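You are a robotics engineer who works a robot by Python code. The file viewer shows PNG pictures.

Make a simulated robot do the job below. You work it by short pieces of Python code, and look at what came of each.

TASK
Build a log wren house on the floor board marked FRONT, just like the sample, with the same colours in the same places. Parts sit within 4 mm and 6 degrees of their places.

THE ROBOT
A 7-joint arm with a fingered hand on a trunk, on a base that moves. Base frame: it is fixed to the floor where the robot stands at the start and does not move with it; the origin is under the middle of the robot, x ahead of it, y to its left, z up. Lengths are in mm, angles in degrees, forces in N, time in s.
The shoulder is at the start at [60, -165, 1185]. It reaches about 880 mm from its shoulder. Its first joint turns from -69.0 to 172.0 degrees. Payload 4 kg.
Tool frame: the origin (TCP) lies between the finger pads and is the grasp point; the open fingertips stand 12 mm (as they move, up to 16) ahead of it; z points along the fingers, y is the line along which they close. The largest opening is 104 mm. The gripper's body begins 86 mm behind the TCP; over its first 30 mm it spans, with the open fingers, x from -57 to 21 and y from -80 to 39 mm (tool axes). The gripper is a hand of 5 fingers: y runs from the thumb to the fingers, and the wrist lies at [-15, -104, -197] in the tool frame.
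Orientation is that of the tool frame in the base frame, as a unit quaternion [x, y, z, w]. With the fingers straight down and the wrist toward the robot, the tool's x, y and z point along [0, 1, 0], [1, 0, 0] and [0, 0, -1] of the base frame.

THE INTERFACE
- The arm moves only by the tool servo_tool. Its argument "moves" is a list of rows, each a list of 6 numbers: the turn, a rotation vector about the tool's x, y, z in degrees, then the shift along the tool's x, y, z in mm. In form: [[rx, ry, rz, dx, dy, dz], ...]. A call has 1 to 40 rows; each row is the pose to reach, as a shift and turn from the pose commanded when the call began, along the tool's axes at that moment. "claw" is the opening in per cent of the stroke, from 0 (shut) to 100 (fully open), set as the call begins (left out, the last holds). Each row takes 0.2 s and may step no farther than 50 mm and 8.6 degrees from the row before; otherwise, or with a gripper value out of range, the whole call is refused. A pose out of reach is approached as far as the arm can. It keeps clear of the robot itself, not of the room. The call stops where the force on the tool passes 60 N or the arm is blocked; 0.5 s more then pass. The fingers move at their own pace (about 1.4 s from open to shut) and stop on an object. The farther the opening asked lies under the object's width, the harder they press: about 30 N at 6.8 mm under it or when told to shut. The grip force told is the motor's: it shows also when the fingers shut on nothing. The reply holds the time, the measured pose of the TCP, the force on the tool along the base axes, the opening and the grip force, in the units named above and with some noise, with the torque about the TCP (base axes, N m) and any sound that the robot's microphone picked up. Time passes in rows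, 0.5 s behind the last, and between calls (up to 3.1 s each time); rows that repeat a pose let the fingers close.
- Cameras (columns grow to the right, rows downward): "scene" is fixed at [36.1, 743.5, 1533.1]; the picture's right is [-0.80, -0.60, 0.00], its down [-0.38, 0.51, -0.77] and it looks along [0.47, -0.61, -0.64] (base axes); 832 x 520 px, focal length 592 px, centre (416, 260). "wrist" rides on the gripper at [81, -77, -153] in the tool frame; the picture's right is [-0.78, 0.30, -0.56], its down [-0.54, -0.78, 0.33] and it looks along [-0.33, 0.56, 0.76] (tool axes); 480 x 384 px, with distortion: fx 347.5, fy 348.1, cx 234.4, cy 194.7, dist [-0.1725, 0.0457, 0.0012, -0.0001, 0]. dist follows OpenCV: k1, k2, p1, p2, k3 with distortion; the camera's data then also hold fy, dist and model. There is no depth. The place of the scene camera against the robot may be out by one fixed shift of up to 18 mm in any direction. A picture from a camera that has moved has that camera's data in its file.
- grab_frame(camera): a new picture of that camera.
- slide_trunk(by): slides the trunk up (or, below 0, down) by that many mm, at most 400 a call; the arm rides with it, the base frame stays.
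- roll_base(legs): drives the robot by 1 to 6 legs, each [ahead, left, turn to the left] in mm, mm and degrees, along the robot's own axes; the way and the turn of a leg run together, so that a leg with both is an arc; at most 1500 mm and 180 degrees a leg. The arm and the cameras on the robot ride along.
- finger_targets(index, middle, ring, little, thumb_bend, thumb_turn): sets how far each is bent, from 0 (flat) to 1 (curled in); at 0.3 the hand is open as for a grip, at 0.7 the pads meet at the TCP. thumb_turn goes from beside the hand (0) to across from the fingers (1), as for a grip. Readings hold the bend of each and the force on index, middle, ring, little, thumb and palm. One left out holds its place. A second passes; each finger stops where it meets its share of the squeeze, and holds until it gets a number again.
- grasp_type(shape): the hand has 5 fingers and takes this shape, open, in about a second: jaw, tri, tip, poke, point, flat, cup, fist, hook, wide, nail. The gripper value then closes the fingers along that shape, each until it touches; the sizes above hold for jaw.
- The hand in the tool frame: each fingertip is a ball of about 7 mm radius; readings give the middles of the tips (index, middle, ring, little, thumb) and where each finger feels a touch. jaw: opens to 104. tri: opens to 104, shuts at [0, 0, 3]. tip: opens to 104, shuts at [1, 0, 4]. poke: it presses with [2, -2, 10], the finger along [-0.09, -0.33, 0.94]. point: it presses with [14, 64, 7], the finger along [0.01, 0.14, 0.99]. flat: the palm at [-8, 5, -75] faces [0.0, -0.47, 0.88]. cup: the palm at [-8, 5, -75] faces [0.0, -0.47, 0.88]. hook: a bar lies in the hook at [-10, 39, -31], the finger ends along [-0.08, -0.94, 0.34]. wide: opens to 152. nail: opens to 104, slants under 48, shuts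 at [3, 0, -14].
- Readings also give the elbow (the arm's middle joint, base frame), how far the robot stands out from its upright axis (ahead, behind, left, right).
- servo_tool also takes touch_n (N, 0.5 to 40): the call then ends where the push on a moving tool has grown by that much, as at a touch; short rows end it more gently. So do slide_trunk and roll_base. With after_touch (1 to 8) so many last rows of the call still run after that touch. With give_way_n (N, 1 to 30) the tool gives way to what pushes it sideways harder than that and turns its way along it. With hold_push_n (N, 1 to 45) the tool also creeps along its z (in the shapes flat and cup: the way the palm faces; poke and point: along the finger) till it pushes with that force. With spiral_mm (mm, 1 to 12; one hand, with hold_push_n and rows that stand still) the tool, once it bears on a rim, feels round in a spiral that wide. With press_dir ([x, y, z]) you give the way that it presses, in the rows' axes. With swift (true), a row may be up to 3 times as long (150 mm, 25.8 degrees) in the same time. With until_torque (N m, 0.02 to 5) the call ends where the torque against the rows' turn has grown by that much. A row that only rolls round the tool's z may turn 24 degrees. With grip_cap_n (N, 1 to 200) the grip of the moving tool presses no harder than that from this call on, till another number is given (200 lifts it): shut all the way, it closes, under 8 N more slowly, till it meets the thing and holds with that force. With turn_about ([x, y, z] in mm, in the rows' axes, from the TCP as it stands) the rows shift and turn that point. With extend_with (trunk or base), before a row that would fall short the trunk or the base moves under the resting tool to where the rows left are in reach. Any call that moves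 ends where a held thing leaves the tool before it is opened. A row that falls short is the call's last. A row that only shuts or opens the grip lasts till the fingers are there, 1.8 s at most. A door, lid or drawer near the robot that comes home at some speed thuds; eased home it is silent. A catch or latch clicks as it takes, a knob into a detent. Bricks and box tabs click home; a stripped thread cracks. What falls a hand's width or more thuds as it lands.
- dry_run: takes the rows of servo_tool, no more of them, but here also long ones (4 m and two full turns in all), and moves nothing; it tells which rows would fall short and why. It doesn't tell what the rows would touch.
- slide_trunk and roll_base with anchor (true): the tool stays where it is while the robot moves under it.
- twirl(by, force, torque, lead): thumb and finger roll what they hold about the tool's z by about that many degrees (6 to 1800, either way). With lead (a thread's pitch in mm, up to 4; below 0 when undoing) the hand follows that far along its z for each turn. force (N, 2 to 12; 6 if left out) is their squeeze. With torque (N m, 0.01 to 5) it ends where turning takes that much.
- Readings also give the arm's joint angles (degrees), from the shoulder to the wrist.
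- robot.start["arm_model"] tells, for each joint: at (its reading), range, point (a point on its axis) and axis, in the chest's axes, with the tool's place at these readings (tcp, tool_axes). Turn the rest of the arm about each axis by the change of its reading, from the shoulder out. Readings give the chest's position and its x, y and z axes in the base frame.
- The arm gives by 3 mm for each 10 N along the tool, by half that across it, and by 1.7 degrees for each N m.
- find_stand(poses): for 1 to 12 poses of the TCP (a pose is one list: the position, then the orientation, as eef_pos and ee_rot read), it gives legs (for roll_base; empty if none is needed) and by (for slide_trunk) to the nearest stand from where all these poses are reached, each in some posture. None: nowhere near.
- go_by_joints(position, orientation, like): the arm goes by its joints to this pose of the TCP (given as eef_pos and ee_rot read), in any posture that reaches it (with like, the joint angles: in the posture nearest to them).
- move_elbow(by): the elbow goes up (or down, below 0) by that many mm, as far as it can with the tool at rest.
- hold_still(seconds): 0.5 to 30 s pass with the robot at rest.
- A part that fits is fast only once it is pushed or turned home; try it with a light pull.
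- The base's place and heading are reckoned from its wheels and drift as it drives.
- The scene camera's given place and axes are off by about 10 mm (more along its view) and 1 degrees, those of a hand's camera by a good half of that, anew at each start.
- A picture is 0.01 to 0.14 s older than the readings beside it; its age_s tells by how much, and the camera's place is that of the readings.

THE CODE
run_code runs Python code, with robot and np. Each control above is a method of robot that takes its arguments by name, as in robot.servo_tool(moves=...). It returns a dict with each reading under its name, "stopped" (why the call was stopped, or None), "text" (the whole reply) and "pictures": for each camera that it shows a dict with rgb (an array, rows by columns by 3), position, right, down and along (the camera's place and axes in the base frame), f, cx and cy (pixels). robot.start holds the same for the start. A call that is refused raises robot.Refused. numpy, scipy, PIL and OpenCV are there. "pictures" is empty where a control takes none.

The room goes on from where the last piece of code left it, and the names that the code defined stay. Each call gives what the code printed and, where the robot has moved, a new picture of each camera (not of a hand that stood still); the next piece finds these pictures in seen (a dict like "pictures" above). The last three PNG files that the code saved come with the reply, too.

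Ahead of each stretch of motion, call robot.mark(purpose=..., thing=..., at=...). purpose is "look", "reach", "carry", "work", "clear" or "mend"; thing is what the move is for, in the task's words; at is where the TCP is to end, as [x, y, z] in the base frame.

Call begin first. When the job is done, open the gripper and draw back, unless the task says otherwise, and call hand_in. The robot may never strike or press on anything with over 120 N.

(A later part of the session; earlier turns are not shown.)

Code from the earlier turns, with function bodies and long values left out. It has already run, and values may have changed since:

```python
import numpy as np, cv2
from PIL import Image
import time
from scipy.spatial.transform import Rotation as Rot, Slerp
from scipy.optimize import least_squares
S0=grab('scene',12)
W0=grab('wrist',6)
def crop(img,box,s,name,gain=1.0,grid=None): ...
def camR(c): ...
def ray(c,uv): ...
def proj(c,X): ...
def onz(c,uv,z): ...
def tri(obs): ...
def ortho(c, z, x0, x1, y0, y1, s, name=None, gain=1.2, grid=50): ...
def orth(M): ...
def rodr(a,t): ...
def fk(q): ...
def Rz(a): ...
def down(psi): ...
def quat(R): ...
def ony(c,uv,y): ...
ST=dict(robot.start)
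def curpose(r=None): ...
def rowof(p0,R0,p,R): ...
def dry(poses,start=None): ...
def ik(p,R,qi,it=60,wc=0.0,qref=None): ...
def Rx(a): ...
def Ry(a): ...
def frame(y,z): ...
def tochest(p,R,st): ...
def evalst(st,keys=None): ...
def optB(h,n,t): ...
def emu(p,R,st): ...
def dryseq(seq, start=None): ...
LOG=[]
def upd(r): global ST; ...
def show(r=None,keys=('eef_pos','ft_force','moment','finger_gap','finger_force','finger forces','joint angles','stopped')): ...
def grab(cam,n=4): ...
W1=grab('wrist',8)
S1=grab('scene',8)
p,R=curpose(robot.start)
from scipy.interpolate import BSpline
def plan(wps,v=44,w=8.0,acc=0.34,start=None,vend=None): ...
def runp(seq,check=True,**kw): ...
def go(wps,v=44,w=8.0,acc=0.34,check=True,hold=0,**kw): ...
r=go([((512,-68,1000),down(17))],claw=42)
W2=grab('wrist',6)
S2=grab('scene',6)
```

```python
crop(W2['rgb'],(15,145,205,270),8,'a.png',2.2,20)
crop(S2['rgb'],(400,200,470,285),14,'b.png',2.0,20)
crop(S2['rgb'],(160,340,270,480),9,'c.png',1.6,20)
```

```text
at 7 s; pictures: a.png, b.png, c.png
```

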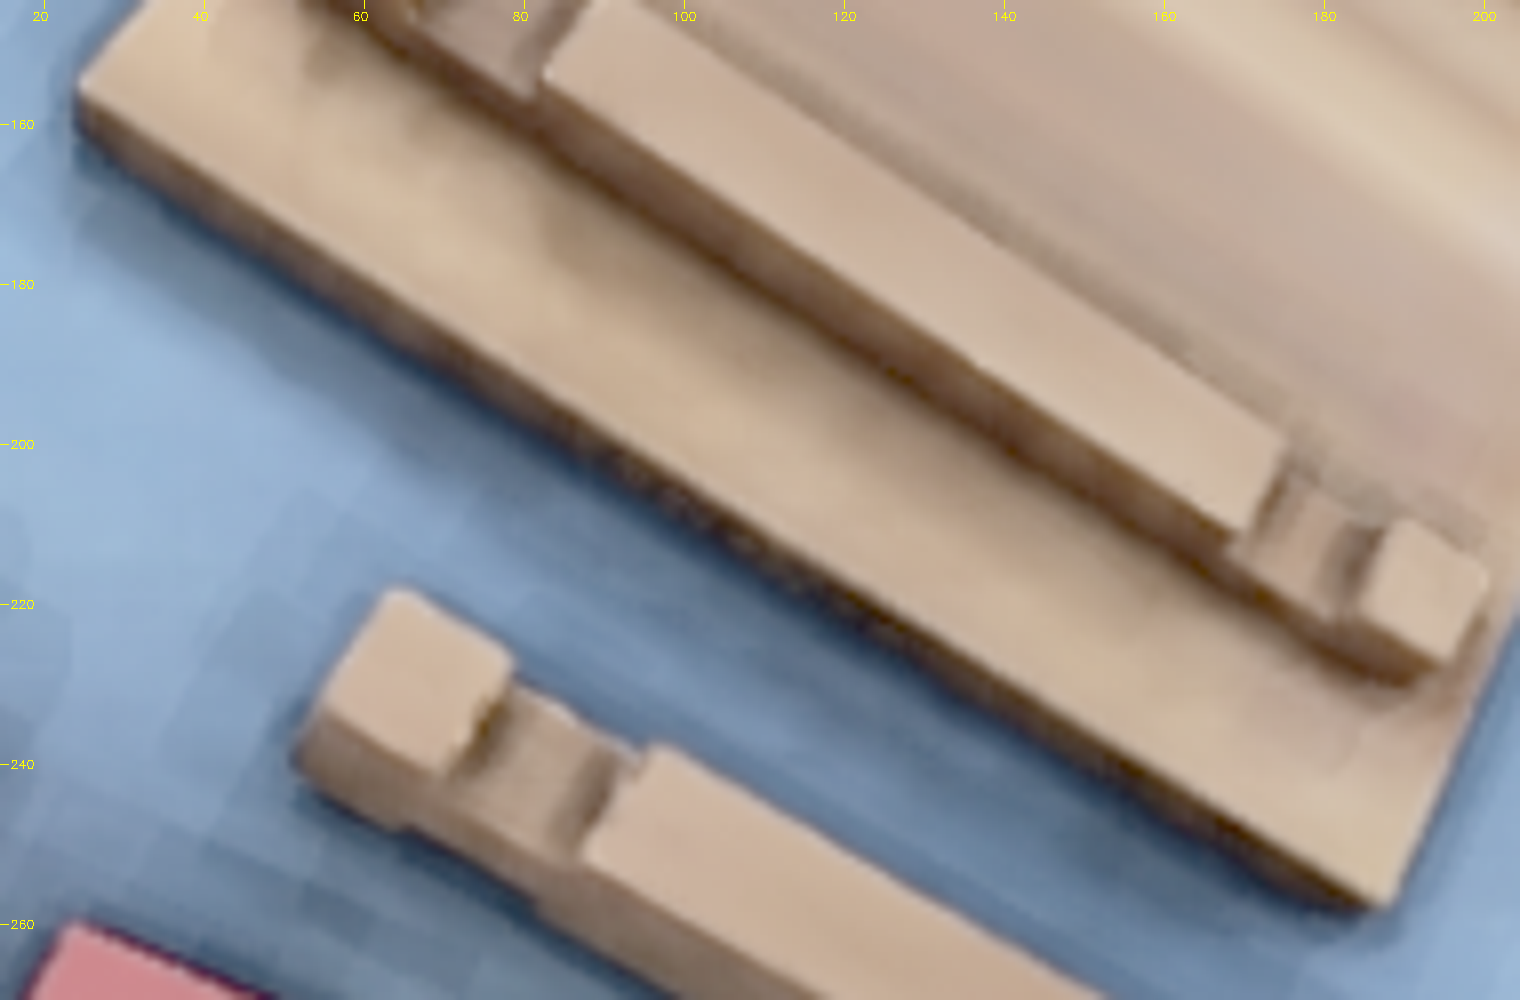

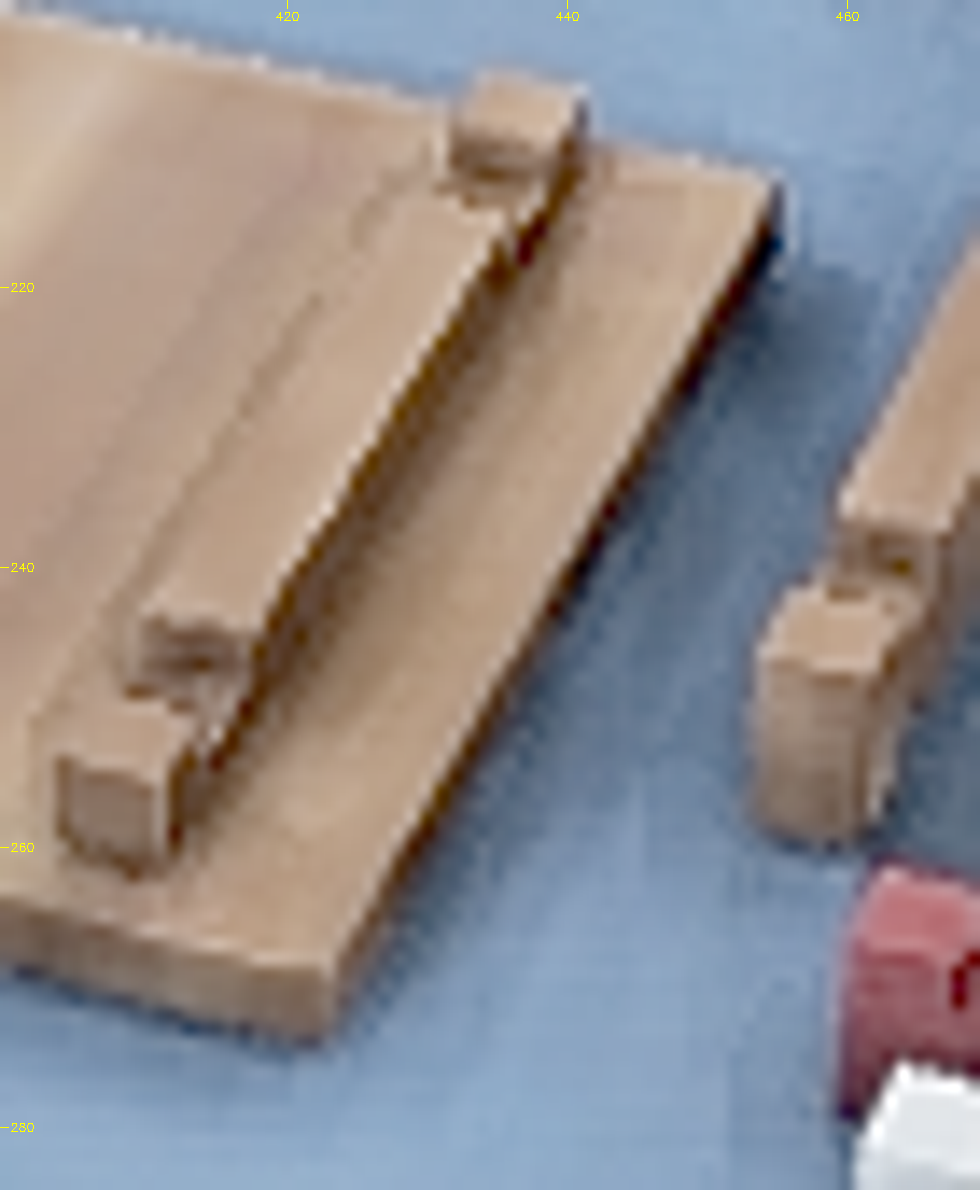

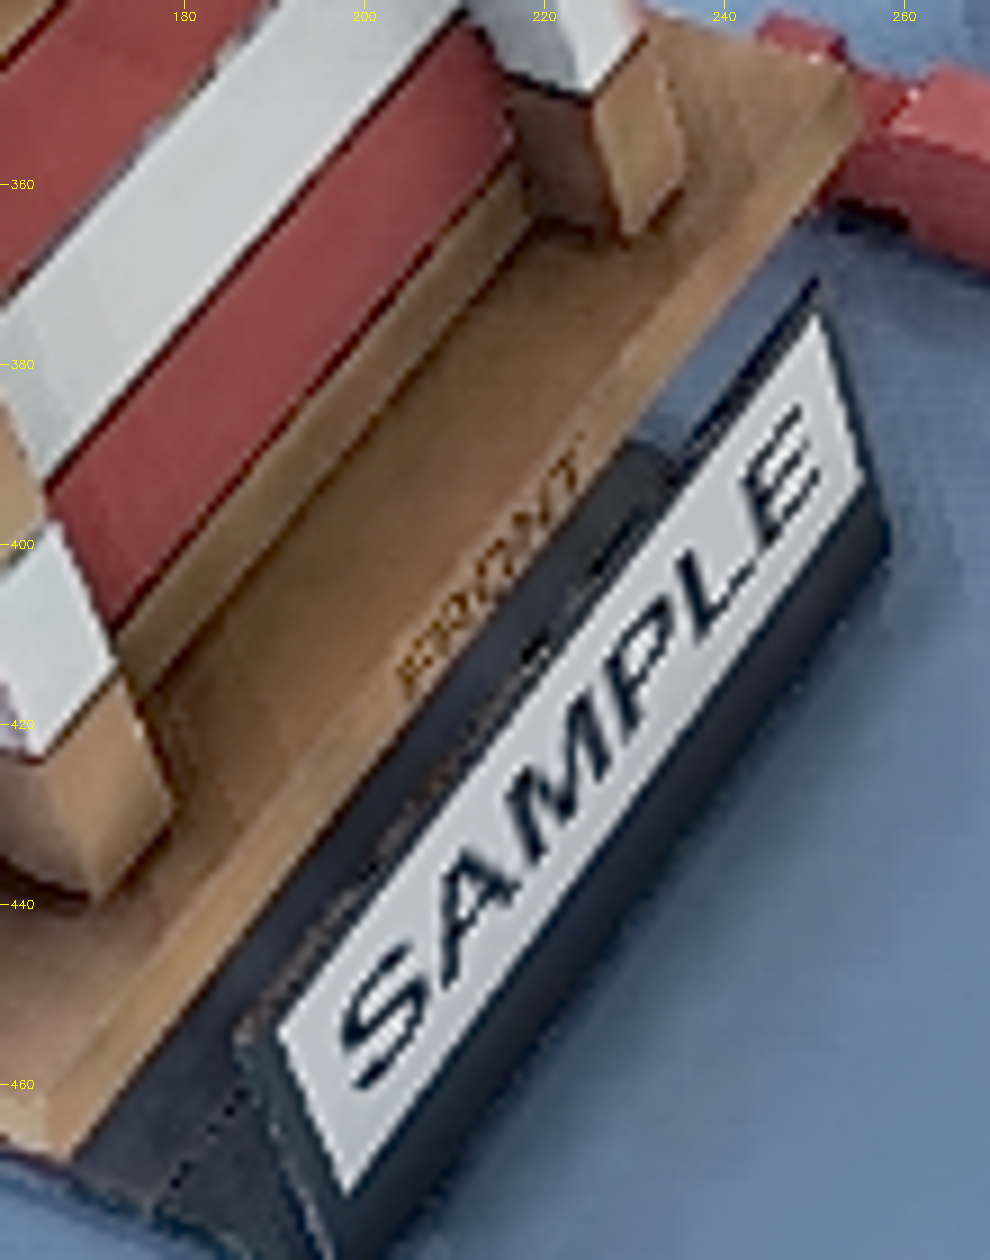

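```python
src=r'''
import numpy as np, cv2
from scipy.spatial.transform import Rotation as Rot
from scipy.ndimage import map_coordinates
CAL={'wrist':np.zeros(6),'scene':np.zeros(6)}   # shift (mm) and turn (rad) in camera axes
DIM=dict(zt=835.,L=165.,W=16.,H=26.,S=116.,Nw=17.5,Nd=6.5,FL=180.,FW=180.,FT=12.,SF=116.)
def cal(c):
    d=dict(c); M=camR(c).T; k=CAL[c['cam']]+c.get('dp',0)
    d['position']=c['position']+M@k[:3]; M=M@Rot.from_rotvec(k[3:]).as_matrix(); d['right'],d['down'],d['along']=M.T
    return d
def prism(prof,y0,y1,wts=None):
    """profile in x,z (counter-clockwise), extruded along y. returns edges, normals, weights"""
    prof=np.array(prof,float);n=len(prof);E=[];N=[];Wt=[]
    nr=[]
    for i in range(n):
        d=prof[(i+1)%n]-prof[i]; d=d/np.linalg.norm(d); nr.append(np.array([d[1],0,-d[0]]))
    for i in range(n):
        a,b=prof[i],prof[(i+1)%n]; w=1 if wts is None else wts[i]; wp=1 if wts is None else wts[i-1]
        for y,s in((y0,-1),(y1,1)):
            E.append([[a[0],y,a[1]],[b[0],y,b[1]]]);N.append([nr[i],[0,s,0]]);Wt.append(w)
        E.append([[a[0],y0,a[1]],[a[0],y1,a[1]]]);N.append([nr[i],nr[i-1]]);Wt.append(min(w,wp))
    return np.array(E),np.array(N,float),np.array(Wt,float)
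def boxh(lo,hi):
    return np.vstack([np.eye(3),-np.eye(3)]),np.r_[hi,-np.array(lo)]
def convh(prof,y0,y1):
    prof=np.array(prof,float);A=[];b=[]
    for i in range(len(prof)):
        d=prof[(i+1)%len(prof)]-prof[i]; d/=np.linalg.norm(d); A.append([d[1],0,-d[0]]); b.append(d[1]*prof[i,0]-d[0]*prof[i,1])
    return np.array(A+[[0,1,0],[0,-1,0]],float),np.array(b+[y1,-y0])
def sh_log(D,half=False):
    L,W,H,S,Nw,Nd=[D[k] for k in('L','W','H','S','Nw','Nd')]
    a,b,l=S/2-Nw/2,S/2+Nw/2,L/2; h=H/2
    top=[(l,h),(b,h),(b,h-Nd),(a,h-Nd),(a,h),(-a,h),(-a,h-Nd),(-b,h-Nd),(-b,h),(-l,h)]
    wt=[1,.5,.5,.5,1,.5,.5,.5,1,1]
    if half: prof=top+[(-l,0),(l,0)]; wt+=[.2,1]
    else: prof=top+[(-x,-z) for x,z in top]; wt+=[.3,.3,.3,.3,.3,.3,.3,.3,.3,1]
    lo=0 if half else -h
    occ=[boxh([-l,-W/2,0 if half else -h+Nd],[l,W/2,h-Nd]),boxh([-a,-W/2,lo],[a,W/2,h]),boxh([b,-W/2,lo],[l,W/2,h]),boxh([-l,-W/2,lo],[-b,W/2,h])]
    return prism(prof,-W/2,W/2,wt)+(occ,)
def tf(sh,R,p):
    E,N,w,occ=sh; return E@R.T+p,N@R.T,w,[(A@R.T,b+A@R.T@p) for A,b in occ]
def cat(*s): return np.vstack([x[0] for x in s]),np.vstack([x[1] for x in s]),np.concatenate([x[2] for x in s]),sum([x[3] for x in s],[])
def sh_box(l,w,z0,z1,wb=.3):
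    return prism([(l/2,z1),(-l/2,z1),(-l/2,z0),(l/2,z0)],-w/2,w/2,[1,1,wb,1])+([boxh([-l/2,-w/2,z0],[l/2,w/2,z1])],)
def sh_floor(D):   # x = ahead (to the back wall), origin on the board's top
    s=sh_log(D,True)
    return cat(sh_box(D['FL'],D['FW'],-D['FT'],0),tf(s,Rz(90),np.array([D['SF']/2,0,0])),tf(s,Rz(90),np.array([-D['SF']/2,0,0])))
SH={'log':sh_log,'floor':sh_floor}
class Ob:
    def __init__(s,name,kind,p,R,zf=None,held=False,free=None,fit=True):
        s.name,s.kind,s.p,s.R,s.zf,s.held,s.fit=name,kind,np.array(p,float),np.array(R,float),zf,held,fit
        s.free=free if free is not None else ([0,1,5] if zf else [0,1,2,3,4,5])
    def pose(s,im=None,D=None):
        p=s.p.copy()
        if s.zf: p[2]=s.zf(D or DIM)
        if s.held:
            tp,tR=im['tool']; return tp+tR@p,tR@s.R
        return p,s.R
    def yaw(s): return np.degrees(np.arctan2(s.R[1,0],s.R[0,0]))
def occluded(X,C,obs,im,shp):
    hid=np.zeros(len(X),bool); d=C-X; dn=d/np.linalg.norm(d,axis=1)[:,None]
    for o in obs:
        p,R=o.pose(im); rel=p-X; al=(rel*dn).sum(1)
        idx=np.where(((rel**2).sum(1)-al**2<150**2)&~hid)[0]
        if not len(idx): continue
        Xl=(X[idx]-p)@R; dl=d[idx]@R
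        for A,b in shp[o.kind][3]:
            num=(b-0.25)-Xl@A.T; den=dl@A.T; den[np.abs(den)<1e-9]=1e-9; t=num/den
            t0=np.where(den<0,t,-1e9).max(1); t1=np.where(den>0,t,1e9).min(1)
            hid[idx[(t1>np.maximum(t0,0))&(t0<1)]]=True
    return hid
def prep(im):
    if 'F' not in im:
        g=(im['rgb']/255.).astype(np.float32)**1.3*255
        im['F']=cv2.GaussianBlur(g,(0,0),0.6)
def samples(im,step=3.0,only=None):
    c=cal(im); C=c['position']; shp={k:SH[k](DIM) for k in set(o.kind for o in im['obs'])}; out=[]; Hh,Ww=im['rgb'].shape[:2]
    for o in im['obs']:
        if not o.fit or (only is not None and o not in only): continue
        E,N,w,_=shp[o.kind]; p,R=o.pose(im); Ew=E@R.T+p; Nw=N@R.T
        mid=Ew.mean(1); vd=C-mid; dist=np.linalg.norm(vd,axis=1); vd/=dist[:,None]
        f=(Nw*vd[:,None]).sum(2); ed=Ew[:,1]-Ew[:,0]; ln=np.linalg.norm(ed,axis=1); ed/=ln[:,None]
        lp=ln*np.sqrt(np.maximum(0,1-(ed*vd).sum(1)**2))*c['f']/dist
        ok=(f.max(1)>0.02)&(w>0)&(lp>3.5)
        ei=[];tt=[]
        for i in np.where(ok)[0]:
            m=max(1,int((lp[i]-3)/step)); m=min(m,40); e=min(.5,2/lp[i]); ts=e+(1-2*e)*(np.arange(m)+.5)/m; ei+=[i]*m; tt+=list(ts)
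        if not ei: continue
        ei=np.array(ei);tt=np.array(tt); X=Ew[ei,0]*(1-tt[:,None])+Ew[ei,1]*tt[:,None]
        q=(X-C)@camR(c).T; uv=proj(c,X)
        k=(q[:,2]>20)&(q[:,0]**2+q[:,1]**2<1.3*q[:,2]**2)&(uv[:,0]>4)&(uv[:,0]<Ww-5)&(uv[:,1]>4)&(uv[:,1]<Hh-5)
        if not k.any(): continue
        ei,tt,X,uv=ei[k],tt[k],X[k],uv[k]
        k=~occluded(X,C,im['obs'],im,shp)
        if 'mask' in im: k&=im['mask'][uv[:,1].round().astype(int),uv[:,0].round().astype(int)]==0
        if not k.any(): continue
        ei,tt,X,uv=ei[k],tt[k],X[k],uv[k]
        t2=proj(c,X+0.5*ed[ei])-uv; t2/=np.linalg.norm(t2,axis=1)[:,None]
        ww=w[ei].copy()
        graz=(np.abs(f[ei]).min(1)<0.12)&(f[ei].min(1)>0); ww[graz]*=0.4
        out.append(dict(o=o,ei=ei,tt=tt,X=X,uv=uv,n=np.c_[-t2[:,1],t2[:,0]],t=t2,w=ww))
    return out
def measure(im,s,rad):
    prep(im); ds=np.arange(-rad-1,rad+1.01,0.25); prof=0
    for a in(-1,0,1):
        P=s['uv'][:,None]+s['n'][:,None]*ds[None,:,None]+a*s['t'][:,None]
        prof=prof+cv2.remap(im['F'],P[...,0].astype(np.float32),P[...,1].astype(np.float32),cv2.INTER_CUBIC,borderMode=cv2.BORDER_REPLICATE)/3
    g=np.linalg.norm(prof[:,4:]-prof[:,:-4],axis=2); dd=ds[2:-2]
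    pk=np.zeros_like(g,bool); pk[:,1:-1]=(g[:,1:-1]>=g[:,:-2])&(g[:,1:-1]>g[:,2:])
    sc=np.where(pk,np.sqrt(g)*np.exp(-.5*(dd/(0.7*rad))**2),0); j=sc.argmax(1); i=np.arange(len(j)); j=np.clip(j,1,len(dd)-2)
    a,b,c_=g[i,j-1],g[i,j],g[i,j+1]; off=dd[j]+0.25*np.clip(.5*(a-c_)/np.minimum(a-2*b+c_,-1e-6),-1,1)
    s['off']=off; s['wm']=s['w']*np.clip((b-4)/16,0,1)*(sc[i,j]>0)
def solve(ims,obs=(),dims=(),cams=(),rads=(5,3,2,2),per=None,verbose=True,extra=None,lam=1.0):
    """obs, dims, cams: what is free. per: (mm, rad) sigma of a free offset for each wrist picture"""
    idx={};n=0
    for o in obs: idx[o]=np.arange(n,n+len(o.free)); n+=len(o.free)
    for k in dims: idx[k]=np.array([n]); n+=1
    for k in cams: idx['cam'+k]=np.arange(n,n+6); n+=6
    pims=[im for im in ims if per and im['cam']=='wrist']
    for im in pims: idx[id(im)]=np.arange(n,n+6); n+=6; im.setdefault('dp',np.zeros(6))
    only=None if (dims or cams or per) else list(obs)
    for rad in rads:
        Hs=np.zeros((n,n)); gs=np.zeros(n); stat={}
        base={k:f(DIM)[0] for k,f in SH.items()}; dE={}
        for k in dims:
            D=dict(DIM);D[k]+=.1; dE[k]=({kk:(f(D)[0]-base[kk])/.1 for kk,f in SH.items()},D)
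        for im in ims:
            c=cal(im); M=camR(c)
            for s in samples(im,only=only):
                measure(im,s,rad); o=s['o']; X=s['X']; p,R=o.pose(im)
                g=np.stack([((proj(c,X+.1*e)-s['uv'])*s['n']).sum(1)/.1 for e in np.eye(3)],1)
                cols=[];J=[]
                if o in idx:
                    Jo=np.c_[g,np.cross(X-p,g)]
                    if o.held: Jo=np.c_[Jo[:,:3]@im['tool'][1],Jo[:,3:]@im['tool'][1]]
                    J.append(Jo[:,o.free]);cols.append(idx[o])
                for k in dims:
                    e=dE[k][0][o.kind]; dx=(e[s['ei'],0]*(1-s['tt'][:,None])+e[s['ei'],1]*s['tt'][:,None])@R.T+(o.pose(im,dE[k][1])[0]-p)/.1
                    J.append((g*dx).sum(1)[:,None]);cols.append(idx[k])
                Jc=-np.c_[g@M.T,np.cross(X-c['position'],g)@M.T]
                if im['cam'] in cams: J.append(Jc);cols.append(idx['cam'+im['cam']])
                if id(im) in idx and not o.held: J.append(Jc);cols.append(idx[id(im)])
                r=s['off']; w=s['wm']/(1+(r/(0.3*rad))**2)*im.get('wt',1)
                a=stat.setdefault(im.get('name','?'),[0,0]); a[0]+=(w*r*r).sum(); a[1]+=w.sum()
                if not J: continue
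                J=np.hstack(J);cols=np.concatenate(cols)
                Hs[np.ix_(cols,cols)]+=J.T@(J*w[:,None]); gs[cols]+=J.T@(w*r)
        def prior(cols,val,sig): Hs[cols,cols]+=1/np.array(sig)**2; gs[cols]-=val/np.array(sig)**2
        for k in cams: prior(idx['cam'+k],CAL[k],[5,5,5,.012,.012,.012] if k=='wrist' else [15,15,15,.03,.03,.03])
        for im in pims: prior(idx[id(im)],im['dp'],[per[0]]*3+[per[1]]*3)
        for o in obs: prior(idx[o],0,np.array([5,5,5,.1,.1,.1])[o.free]/lam)
        for k in dims: prior(idx[k],0,[3])
        if extra: extra(Hs,gs,idx)
        dx=np.linalg.solve(Hs,gs) if n else []
        for o in obs:
            d=np.zeros(6); d[o.free]=dx[idx[o]]; o.p=o.p+d[:3]; o.R=Rot.from_rotvec(d[3:]).as_matrix()@o.R
        for k in dims: DIM[k]+=dx[idx[k]][0]
        for k in cams: CAL[k]=CAL[k]+dx[idx['cam'+k]]
        for im in pims: im['dp']=im['dp']+dx[idx[id(im)]]
    if n:
        Cv=np.sqrt(np.diag(np.linalg.inv(Hs)))
        for o in obs: o.sd=Cv[idx[o]]
    if verbose:
        print('rms',{k:(round(float(np.sqrt(a[0]/max(a[1],1e-9))),2),int(a[1])) for k,a in stat.items()})
        if dims: print({k:(round(DIM[k],2),round(Cv[idx[k]][0],2)) for k in dims})
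        for k in cams: print(k,CAL[k][:3],np.degrees(CAL[k][3:]),'sd',Cv[idx['cam'+k]][:3],np.degrees(Cv[idx['cam'+k]][3:]))
def overlay(im,name,box=None,s=3,gain=1.2):
    Hh,Ww=im['rgb'].shape[:2]; box=box or (0,0,Ww,Hh)
    a=np.clip(255*(im['rgb']/255.)**(1/gain),0,255).astype(np.uint8)
    if 'mask' in im: a=np.where(im['mask'][...,None]>0,a*[1,.85,1],a).astype(np.uint8)
    a=cv2.resize(a[box[1]:box[3],box[0]:box[2]],None,fx=s,fy=s,interpolation=cv2.INTER_CUBIC)
    for q in samples(im,step=2.0):
        for u in q['uv']: cv2.circle(a,(int((u[0]-box[0]+.5)*s),int((u[1]-box[1]+.5)*s)),1,(0,255,0) if not q['o'].held else (255,255,0),-1)
    Image.fromarray(a).save(name)
'''
open('fit.py','w').write(src); exec(src)
S0['cam']='scene';W0['cam']='wrist'
pts={'FL':[(S2,(328.2,245.1)),(W1,(75.2,150.8)),(W2,(122.8,47.2))],'FR':[(S2,(368.9,193.2)),(W1,(152.8,253.8)),(W2,(240.2,136.5))],
'NR':[(S2,(454.9,212.2)),(W1,(43.8,347.5)),(W2,(188.2,258))],'NL':[(S2,(423.5,268.9)),(W2,(24.5,155.4))],'perch':[(S2,(323.9,188.2)),(W1,(163.2,182)),(W2,(227.8,56.8))]}
for k,v in pts.items(): print(k,tri(v), tri(v[1:]) if len(v)>2 else '')
```

```text
FL (array([697.64, 144.56, 842.18]), [array([-0.2,  0.8]), array([-1.3,  1.4]), array([ 1.9, -2.1])]) (array([704.2 , 150.25, 830.11]), [array([0.2, 0.6]), array([-0.5, -0.7])])
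FR (array([746.03, -30.01, 846.31]), [array([-0.1,  1.5]), array([-1.7,  1.5]), array([ 3.3, -2.4])]) (array([756.56, -29.3 , 829.47]), [array([0.1, 0.7]), array([-0.4, -0.7])])
NR (array([570.31, -82.28, 846.  ]), [array([-2.9,  0.3]), array([-4.2,  3.2]), array([2.4, 0.9])]) (array([576.62, -82.6 , 831.37]), [array([0. , 0.5]), array([-0.2, -0.5])])
NL (array([516.81,  90.8 , 843.82]), [array([-1.5, -0.9]), array([-2.2,  3. ])]) 
perch (array([785.92,  56.24, 885.38]), [array([0.6, 2.4]), array([-1.1,  0.7]), array([ 4.3, -2.8])]) (array([797.49,  60.45, 868.94]), [array([0.1, 0.3]), array([-0.1, -0.3])])
at 7 s; pictures: none, as the robot has not moved
```

```python
TCAM_p=np.array([81.0,-77.0,-152.5])
def toolpose(im): return curpose(im['st'])
for im in (W1,W2): 
    p,R=toolpose(im); print(R.T@(im['position']-p), Rot.from_matrix(R.T@camR(im).T).as_rotvec(degrees=True))
p,R=toolpose(W2); tips=np.array(W2['st']['fingertips'])@R.T+p
print(proj(W2,tips), proj(S2,tips))
p,R=toolpose(W1); print(proj(S1,np.array(W1['st']['fingertips'])@R.T+p))
keys=list(pts)
def res(x):
    CAL['wrist']=x[:6].copy();CAL['scene']=x[6:12].copy(); r=[x[:6]/[5,5,5,.01,.01,.01],x[6:12]/[12,12,12,.02,.02,.02]]
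    X=x[12:].reshape(-1,3)
    for i,k in enumerate(keys):
        for c,uv in pts[k]: r.append((proj(cal(c),X[i])[0]-uv)/.5)
    r.append((X[:4,2]-X[:4,2].mean())/.3)
    r.append((proj(cal(W2),tips[:2])-[(230.2,210.2),(252.2,225.5)]).ravel()/2)
    return np.concatenate(r)
x=least_squares(res,np.r_[np.zeros(12),np.concatenate([tri(pts[k])[0] for k in keys])],x_scale='jac'); res(x.x)
print(CAL, x.cost, x.x[12:].reshape(-1,3))
def drawpts(im,X,name,box,s):
    a=cv2.resize(im['rgb'][box[1]:box[3],box[0]:box[2]],None,fx=s,fy=s,interpolation=cv2.INTER_CUBIC)
    c=cal(im)
    for P_,u in zip(X,proj(c,X)): cv2.circle(a,(int((u[0]-box[0]+.5)*s),int((u[1]-box[1]+.5)*s)),int(7*c['f']/((P_-c['position'])@c['along'])*s),(0,255,0),1)
    Image.fromarray(a).save(name)
drawpts(S2,tips,'a.png',(440,90,540,180),10); drawpts(W2,tips,'b.png',(170,160,320,350),5)
```

```text
[  81.06  -77.03 -152.41] [-38.67  38.75 143.41]
[  80.7   -75.74 -151.73] [-38.59  38.55 143.63]
[[233.38 210.04]
 [258.32 226.11]
 [345.88 276.34]
 [375.22 285.72]
 [213.34 312.63]] [[460.89 159.11]
 [463.66 154.17]
 [487.72 123.86]
 [490.1  117.25]
 [494.01 161.99]]
[[377.99  59.73]
 [377.47  56.39]
 [377.92  50.53]
 [378.38  37.33]
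 [445.65  56.4 ]]
{'wrist': array([ 1.68,  1.49, -4.6 ,  0.01,  0.  , -0.01]), 'scene': array([-15.49,   1.79,  11.17,  -0.01,   0.  ,  -0.01])} 5.220884030781372 [[704.7  151.08 831.73]
 [759.63 -29.46 831.72]
 [578.79 -85.22 831.71]
 [523.61  95.6  831.76]
 [798.01  61.11 873.62]]
at 7 s; pictures: a.png, b.png
```

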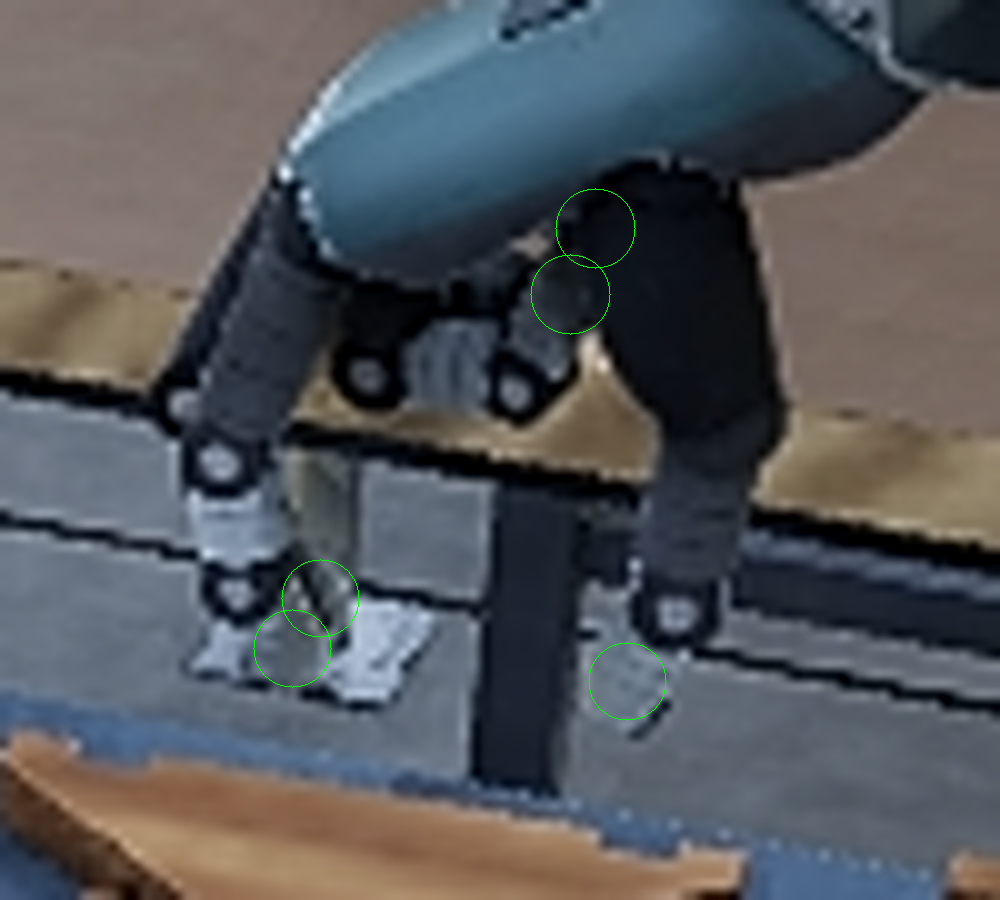

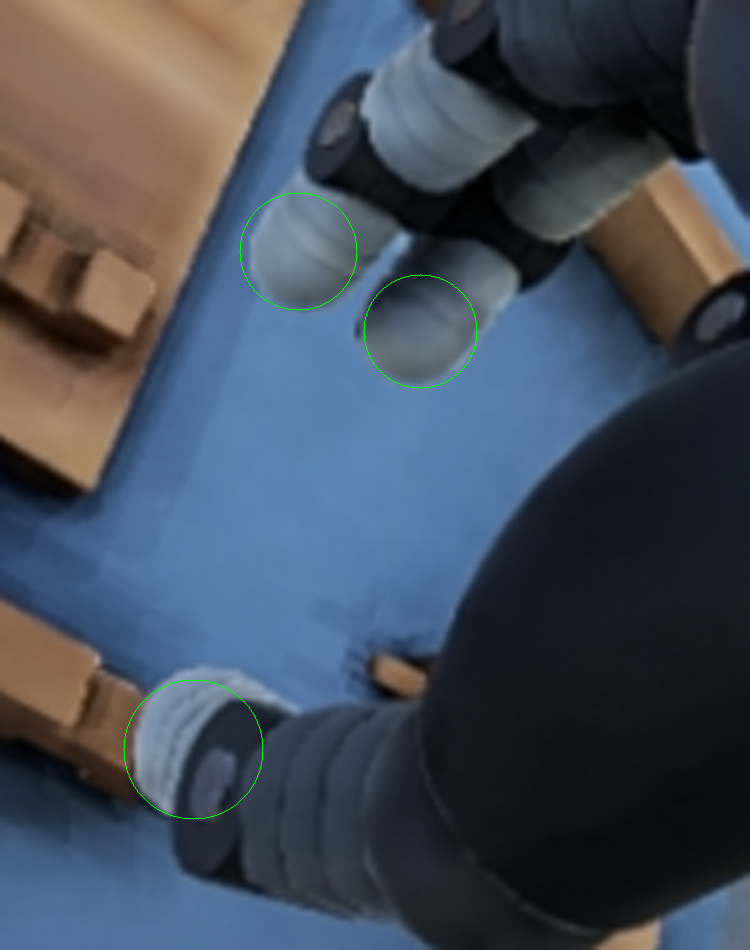

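```python
p,R=toolpose(W1); MT_p=R.T@(W1['position']-p); MT_R=R.T@camR(W1).T
PAIRS=[]
def tool_of(c):
    R=orth(camR(c).T)@MT_R.T; return np.array(c['position'])-R@MT_p,R
def curpose(r=None):
    if r is not None: return np.array(r['eef_pos'],float),Rot.from_quat(r['ee_rot']).as_matrix()
    return tool_of(robot.grab_frame(camera='wrist')['pictures']['wrist'])
def upd(r):
    global ST
    ST={k:v for k,v in r.items() if k!='pictures'}; LOG.append(ST)
    if 'wrist' in r.get('pictures',{}):
        c=r['pictures']['wrist']; p,R=curpose(r); PAIRS.append(np.r_[R.T@(c['position']-p),Rot.from_matrix(R.T@orth(camR(c).T)@MT_R.T).as_rotvec(degrees=True)])
    return r
def capsule(m,c,A,B,ra,rb):
    for t in np.linspace(0,1,14):
        X=A*(1-t)+B*t; d=(X-c['position'])@c['along']
        if d<30: continue
        u=proj(c,X)[0]
        if np.abs(u).max()<5000: cv2.circle(m,(int(u[0]),int(u[1])),int((ra*(1-t)+rb*t)*c['f']/d)+1,255,-1)
def mkmask(im):
    c=cal(im); m=np.zeros(im['rgb'].shape[:2],np.uint8); p,R=im['tool']; tips=np.array(im['st']['fingertips']); w=lambda x:p+R@np.array(x,float)
    if im['cam']=='wrist':
        cv2.fillPoly(m,[np.array([(303,175),(312,138),(330,124),(365,124),(420,170),(480,205),(480,384),(370,384),(352,325),(335,300),(320,215)])],255)
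        for i in (0,1):
            kn=np.array([tips[i][0]+3,tips[i][1]*.55+24,-33]); capsule(m,c,w(tips[i]),w(kn),9,12); capsule(m,c,w(kn),w([tips[i][0]+3,32,-75]),12,13)
        kn=np.array([tips[4][0],tips[4][1]*.7-14,-42]); capsule(m,c,w(tips[4]),w(kn),10,13); capsule(m,c,w(kn),w([0,-25,-80]),16,22)
        capsule(m,c,w([-25,25,-40]),w([-25,0,-50]),14,14)
    else:
        for i in (0,1,4): capsule(m,c,w(tips[i]),w([tips[i][0],tips[i][1]*.5+(25 if i<4 else -22),-45]),10,16)
        capsule(m,c,w([-10,10,-70]),w([-15,-104,-197]),48,55); capsule(m,c,w([0,-30,-45]),w([0,-30,-90]),20,25)
        capsule(m,c,w([81,-77,-153]),w([30,-77,-153]),30,30)
        capsule(m,c,w([-15,-104,-197]),np.array(im['st']['elbow']),60,70)
    im['mask']=m
IMS=[]
def reg(im,name,tool,obs):
    im['name']=name; im['tool']=tool; im['obs']=list(obs); mkmask(im); IMS.append(im); return im
DIM.update(zt=819.7,FL=188,FW=188,L=172,S=120,SF=120,W=16.5,H=27,Nd=6.75,Nw=18)
ortho(cal(S1),847,150,900,-320,480,1.6,'a.png');
```

```text
at 7 s; pictures: a.png
```

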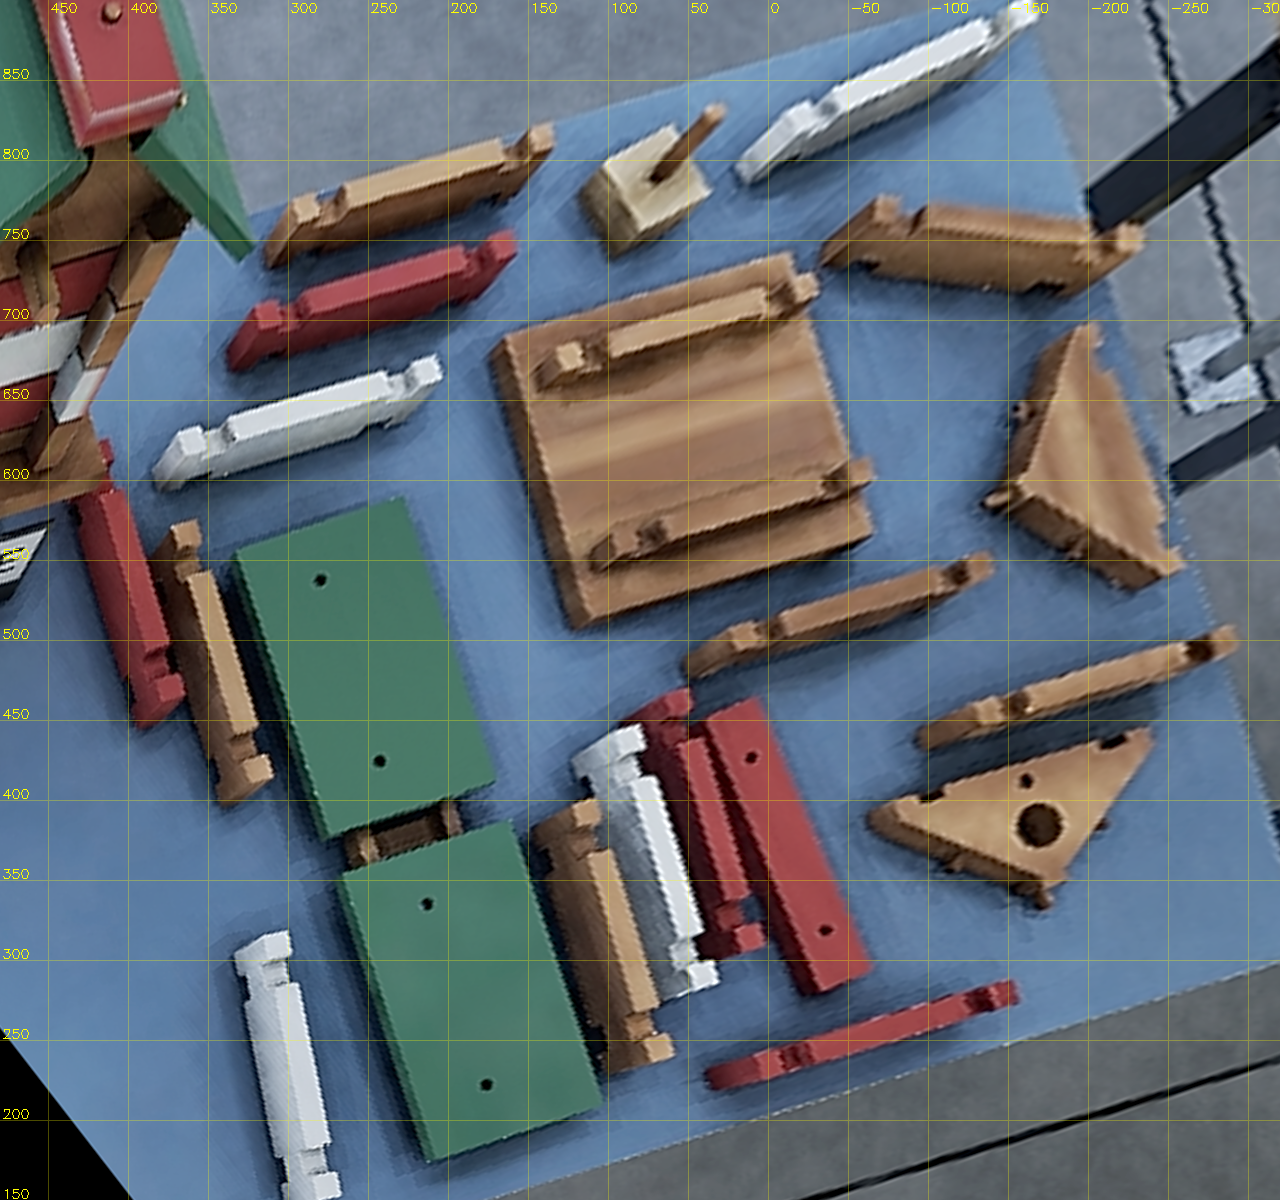

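```python
ends={'W1':((800,115),(1020,12)),'B1':((880,205),(1130,235)),'B2':((305,210),(540,133)),'R1':((268,313),(503,240)),'W2':((190,438),(427,370)),'B3':((742,632),(980,562)),'B4':((985,708),(1225,638)),'R2':((765,1062),(1005,990)),'R3':((105,450),(170,685)),'B5':((185,535),(258,768)),'W3':((275,942),(325,1185)),'B6':((585,812),(657,1045)),'W4':((628,738),(703,972)),'R4':((677,700),(748,935))}
cs=cal(S1)
e2={k:proj(cs,[[900-r/1.6,480-c/1.6,847] for c,r in v]) for k,v in ends.items()}
print(tri([(cs,e2['B3'][0]),(cal(W2),(66.5,230))]), tri([(cs,e2['R1'][1]),(cal(W1),(100,131)),(cal(W2),(141,21))]),tri([(cs,e2['B2'][1]),(cal(W1),(144,138)),(cal(W2),(185,21))]))
DIM.update(H=28,Nd=7)
zlog=lambda D:D['zt']+D['H']/2
O={}
for k in ends:
    a,b=onz(cs,e2[k],DIM['zt']+DIM['H']); d=a-b; O[k]=Ob(k,'log',(a+b)/2,Rz(np.degrees(np.arctan2(d[1],d[0]))),zf=zlog); print(k,O[k].p,round(O[k].yaw(),1),round(np.linalg.norm(d),1))
O['floor']=Ob('floor','floor',[641.7,33,0],Rz(17),zf=lambda D:D['zt']+D['FT'])
for im,n,t in((W1,'W1',W1),(W2,'W2',W2),(S1,'S1',W1),(S2,'S2',W2)): reg(im,n,tool_of(t),O.values())
overlay(W2,'a.png'); overlay(S1,'b.png',(220,130,640,480),3.5)
```

```text
(array([503.53,  16.21, 846.93]), [array([0.7, 0.3]), array([ 0.9, -1.4])]) (array([745.57, 167.79, 848.22]), [array([0.8, 0.9]), array([0.5, 0.2]), array([ 0.7, -1.3])]) (array([812.23, 144.57, 848.43]), [array([0.8, 0.8]), array([ 0.8, -0.2]), array([ 0.1, -0.8])])
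W1 [859.48 -87.89 847.7 ] 115.1 151.7
B1 [ 761.77 -147.2   847.7 ] 83.2 157.2
B2 [792.05 216.49 847.7 ] 108.1 154.4
R1 [726.49 239.59 847.7 ] 107.3 153.6
W2 [646.89 287.66 847.7 ] 106.0 153.9
B3 [526.39 -57.29 847.7 ] 106.4 154.9
B4 [ 478.93 -209.64  847.7 ] 106.3 156.1
R2 [258.54 -72.28 847.7 ] 106.7 156.4
R3 [544.8  394.43 847.7 ] 15.5 152.2
B5 [492.36 341.98 847.7 ] 17.4 152.4
W3 [235.12 292.97 847.7 ] 11.6 154.9
B6 [319.41  92.55 847.7 ] 17.2 152.3
W4 [365.3   64.77 847.7 ] 17.8 153.4
R4 [388.72  35.42 847.7 ] 16.8 153.3
at 7 s; pictures: a.png, b.png
```

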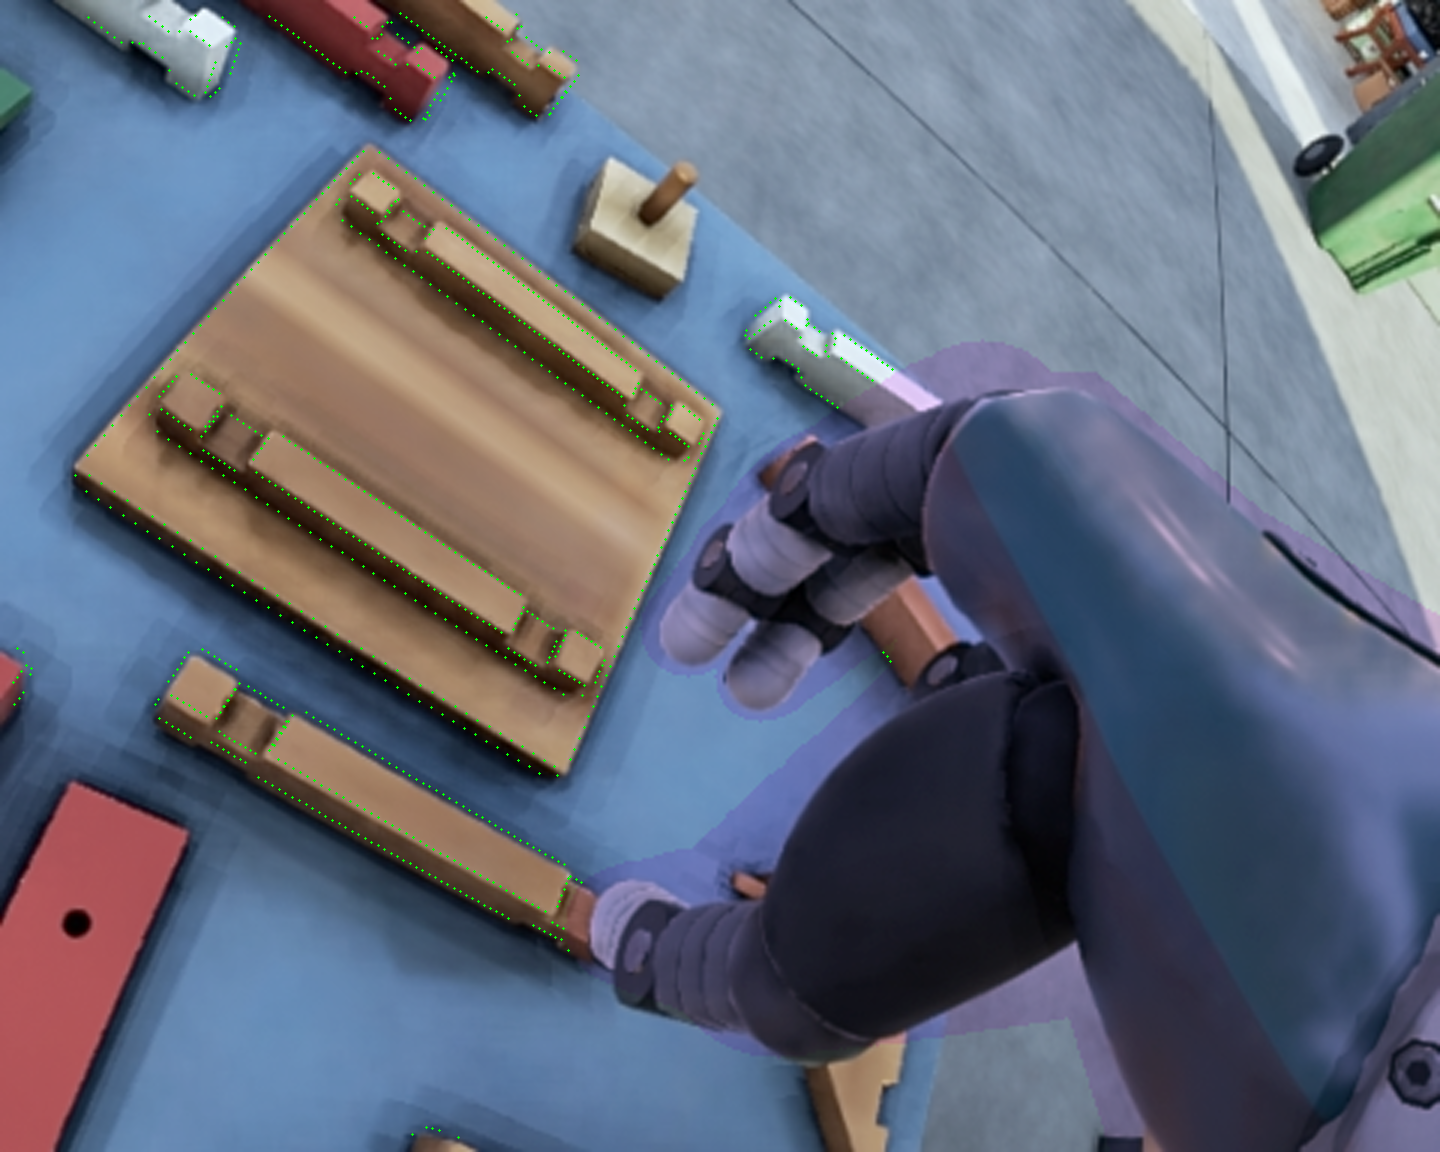

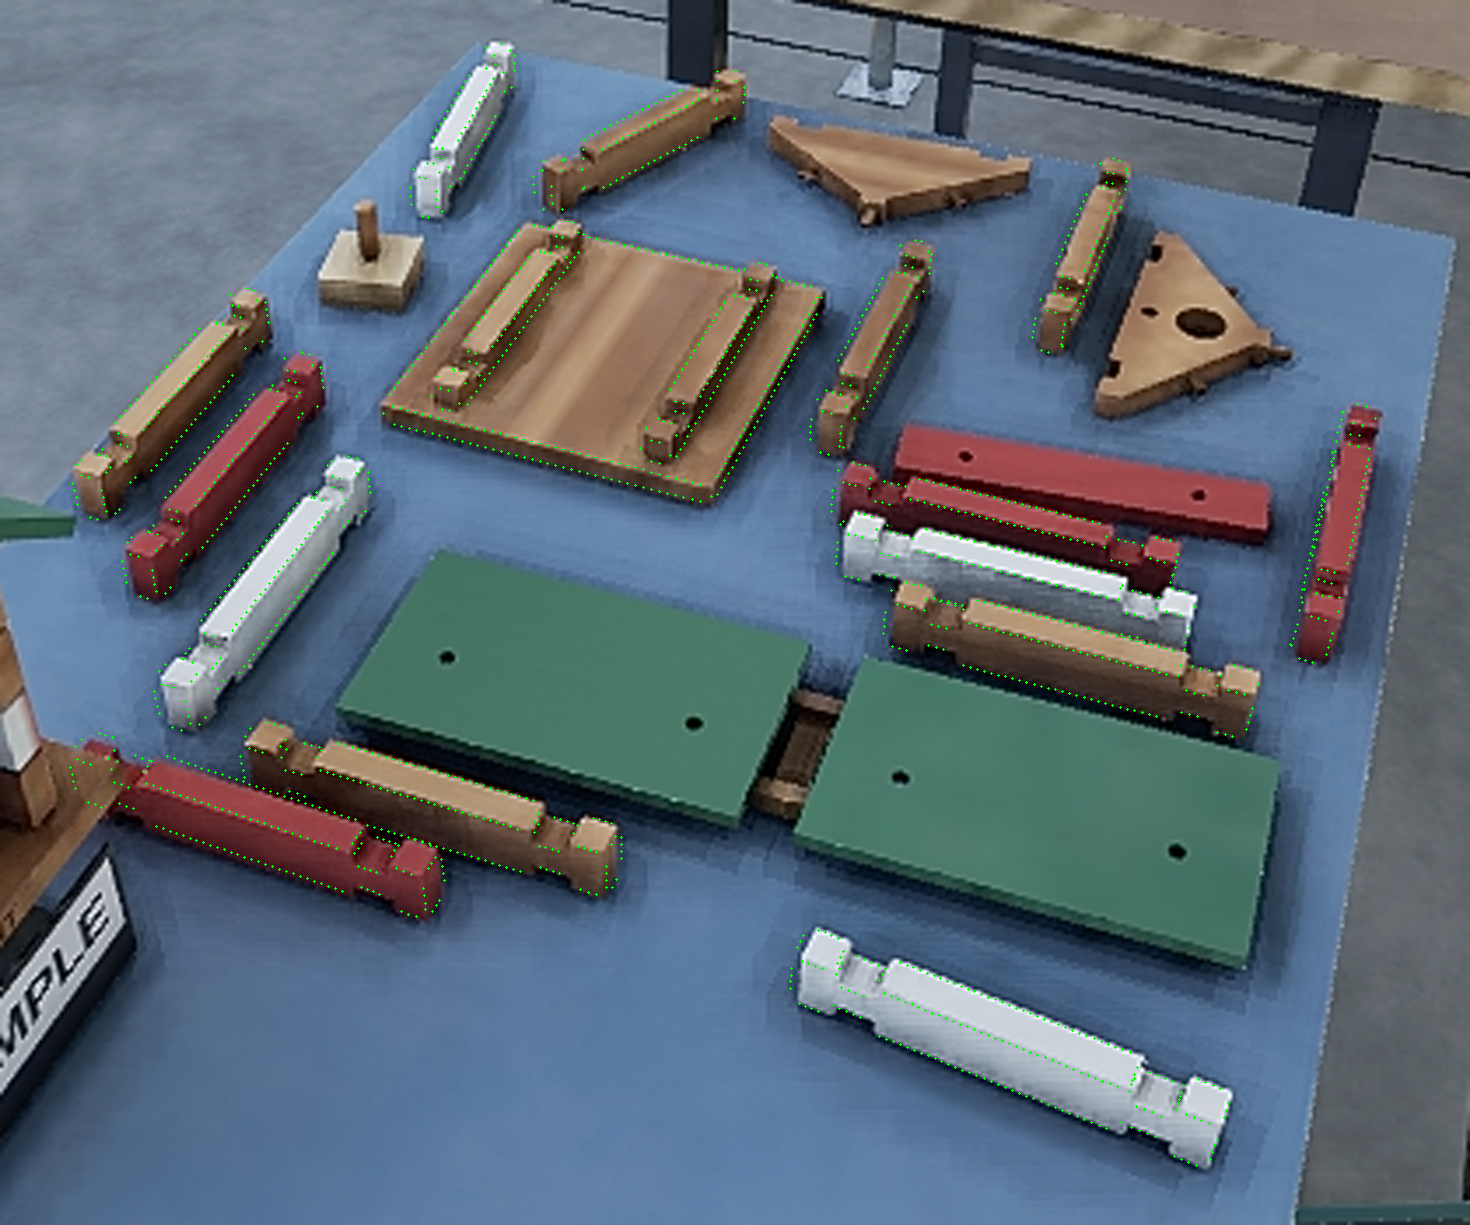

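```python
DIM.update(RL=190.,RW=110.,RT=8.,RZ=28.,CL=185.,CW=36.,CT=10.)
SH['roof']=lambda D: sh_box(D['RL'],D['RW'],-D['RT'],0,.7)
SH['cap']=lambda D: sh_box(D['CL'],D['CW'],-D['CT'],0)
def pix(b,s,pl): return [(b[0]+x/s-.5,b[1]+y/s-.5) for x,y in pl]
bx=(220,130)
for k,pl,z in(('G1',[(438,550),(810,645),(738,817),(338,705)],848),('G2',[(866,657),(1280,762),(1247,955),(795,832)],848),('cap',[(903,427),(1272,487),(1268,527),(895,463)],830)):
    q=onz(cs,pix(bx,3.5,pl),z); d=q[0]+q[3]-q[1]-q[2]; print(k,q.mean(0),np.linalg.norm(q-np.roll(q,1,0),axis=1))
    O[k]=Ob(k,'roof' if k!='cap' else 'cap',q.mean(0),Rz(np.degrees(np.arctan2(d[1],d[0]))),zf=(lambda D:D['zt']+D['RZ']) if k!='cap' else (lambda D:D['zt']+D['CT']),fit=False)
for im in IMS: im['obs']=list(O.values())
for im in (S1,S2): cv2.fillPoly(im['mask'],[np.array([(0,220),(245,270),(232,338),(258,346),(262,400),(200,490),(0,490)])],255)
TIPOBS=[(W2,0,(230.6,210.0)),(W2,1,(252.2,225.5))]
def extra(Hs,gs,idx):
    if 'camwrist' not in idx: return
    for im,i,uv in TIPOBS:
        p,R=im['tool']; X=p+R@np.array(im['st']['fingertips'][i]); im2={k:v for k,v in im.items() if k!='dp'}; c=cal(im2); M=camR(c); u=proj(c,X)[0]
        g=np.stack([(proj(c,X+.1*e)[0]-u)/.1 for e in np.eye(3)],1)
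        J=-np.c_[g@M.T,np.cross(X-c['position'],g)@M.T]; w=TIPW; cols=idx['camwrist']
        Hs[np.ix_(cols,cols)]+=w*J.T@J; gs[cols]+=w*J.T@(np.array(uv)-u)
TIPW=4.
t=time.time()
fo=[o for o in O.values() if o.fit]
solve(IMS,fo,rads=(4,3,2))
solve(IMS,fo,['zt','L','W','H','S','Nw','Nd','FL','FW','FT','SF'],['wrist','scene'],rads=(3,2,2,2,1.5,1.5),extra=extra)
print(time.time()-t)
for o in fo: print(o.name,o.pose()[0],round(o.yaw(),1))
overlay(W2,'a.png',(0,0,320,384),4); overlay(W1,'b.png',(0,40,270,384),4)
```

```text
G1 [483.04 251.86 848.  ] [108.01 187.17 108.17 187.13]
G2 [281.21 184.83 848.  ] [109.11 186.56 107.92 187.22]
cap [380.44 -32.47 830.  ] [ 30.58 192.65  32.26 190.81]
rms {'W1': (0.47, 311), 'W2': (0.51, 321), 'S1': (0.34, 656), 'S2': (0.34, 656)}
rms {'W1': (0.18, 424), 'W2': (0.17, 479), 'S1': (0.17, 764), 'S2': (0.17, 765)}
{'zt': (np.float64(821.43), np.float64(1.45)), 'L': (np.float64(167.84), np.float64(0.36)), 'W': (np.float64(15.73), np.float64(0.09)), 'H': (np.float64(29.99), np.float64(0.26)), 'S': (np.float64(120.21), np.float64(0.37)), 'Nw': (np.float64(17.29), np.float64(0.33)), 'Nd': (np.float64(7.54), np.float64(0.24)), 'FL': (np.float64(189.84), np.float64(0.37)), 'FW': (np.float64(189.88), np.float64(0.32)), 'FT': (np.float64(13.17), np.float64(0.37)), 'SF': (np.float64(120.38), np.float64(0.25))}
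wrist [ 0.63  0.16 -8.6 ] [ 0.14  0.45 -0.1 ] sd [0.52 0.67 1.57] [0.16 0.12 0.12]
scene [-12.86   1.5   10.73] [-0.24  0.16 -0.56] sd [3.02 1.89 1.97] [0.08 0.17 0.13]
1.0229768753051758
W1 [857.31 -89.29 836.42] 115.6
B1 [ 757.78 -148.63  836.42] 83.2
B2 [789.8  215.31 836.42] 106.6
R1 [723.16 239.25 836.42] 106.6
W2 [644.23 286.92 836.42] 106.7
B3 [522.11 -56.11 836.42] 106.5
B4 [ 475.6  -208.44  836.42] 106.8
R2 [255.2  -71.45 836.42] 106.5
R3 [542.04 395.59 836.42] 16.5
B5 [491.15 341.3  836.42] 16.6
W3 [233.02 292.5  836.42] 11.3
B6 [317.07  92.72 836.42] 16.8
W4 [362.83  65.66 836.42] 17.1
R4 [385.87  35.81 836.42] 16.7
floor [640.43  33.03 834.6 ] 16.4
at 7 s; pictures: a.png, b.png
```

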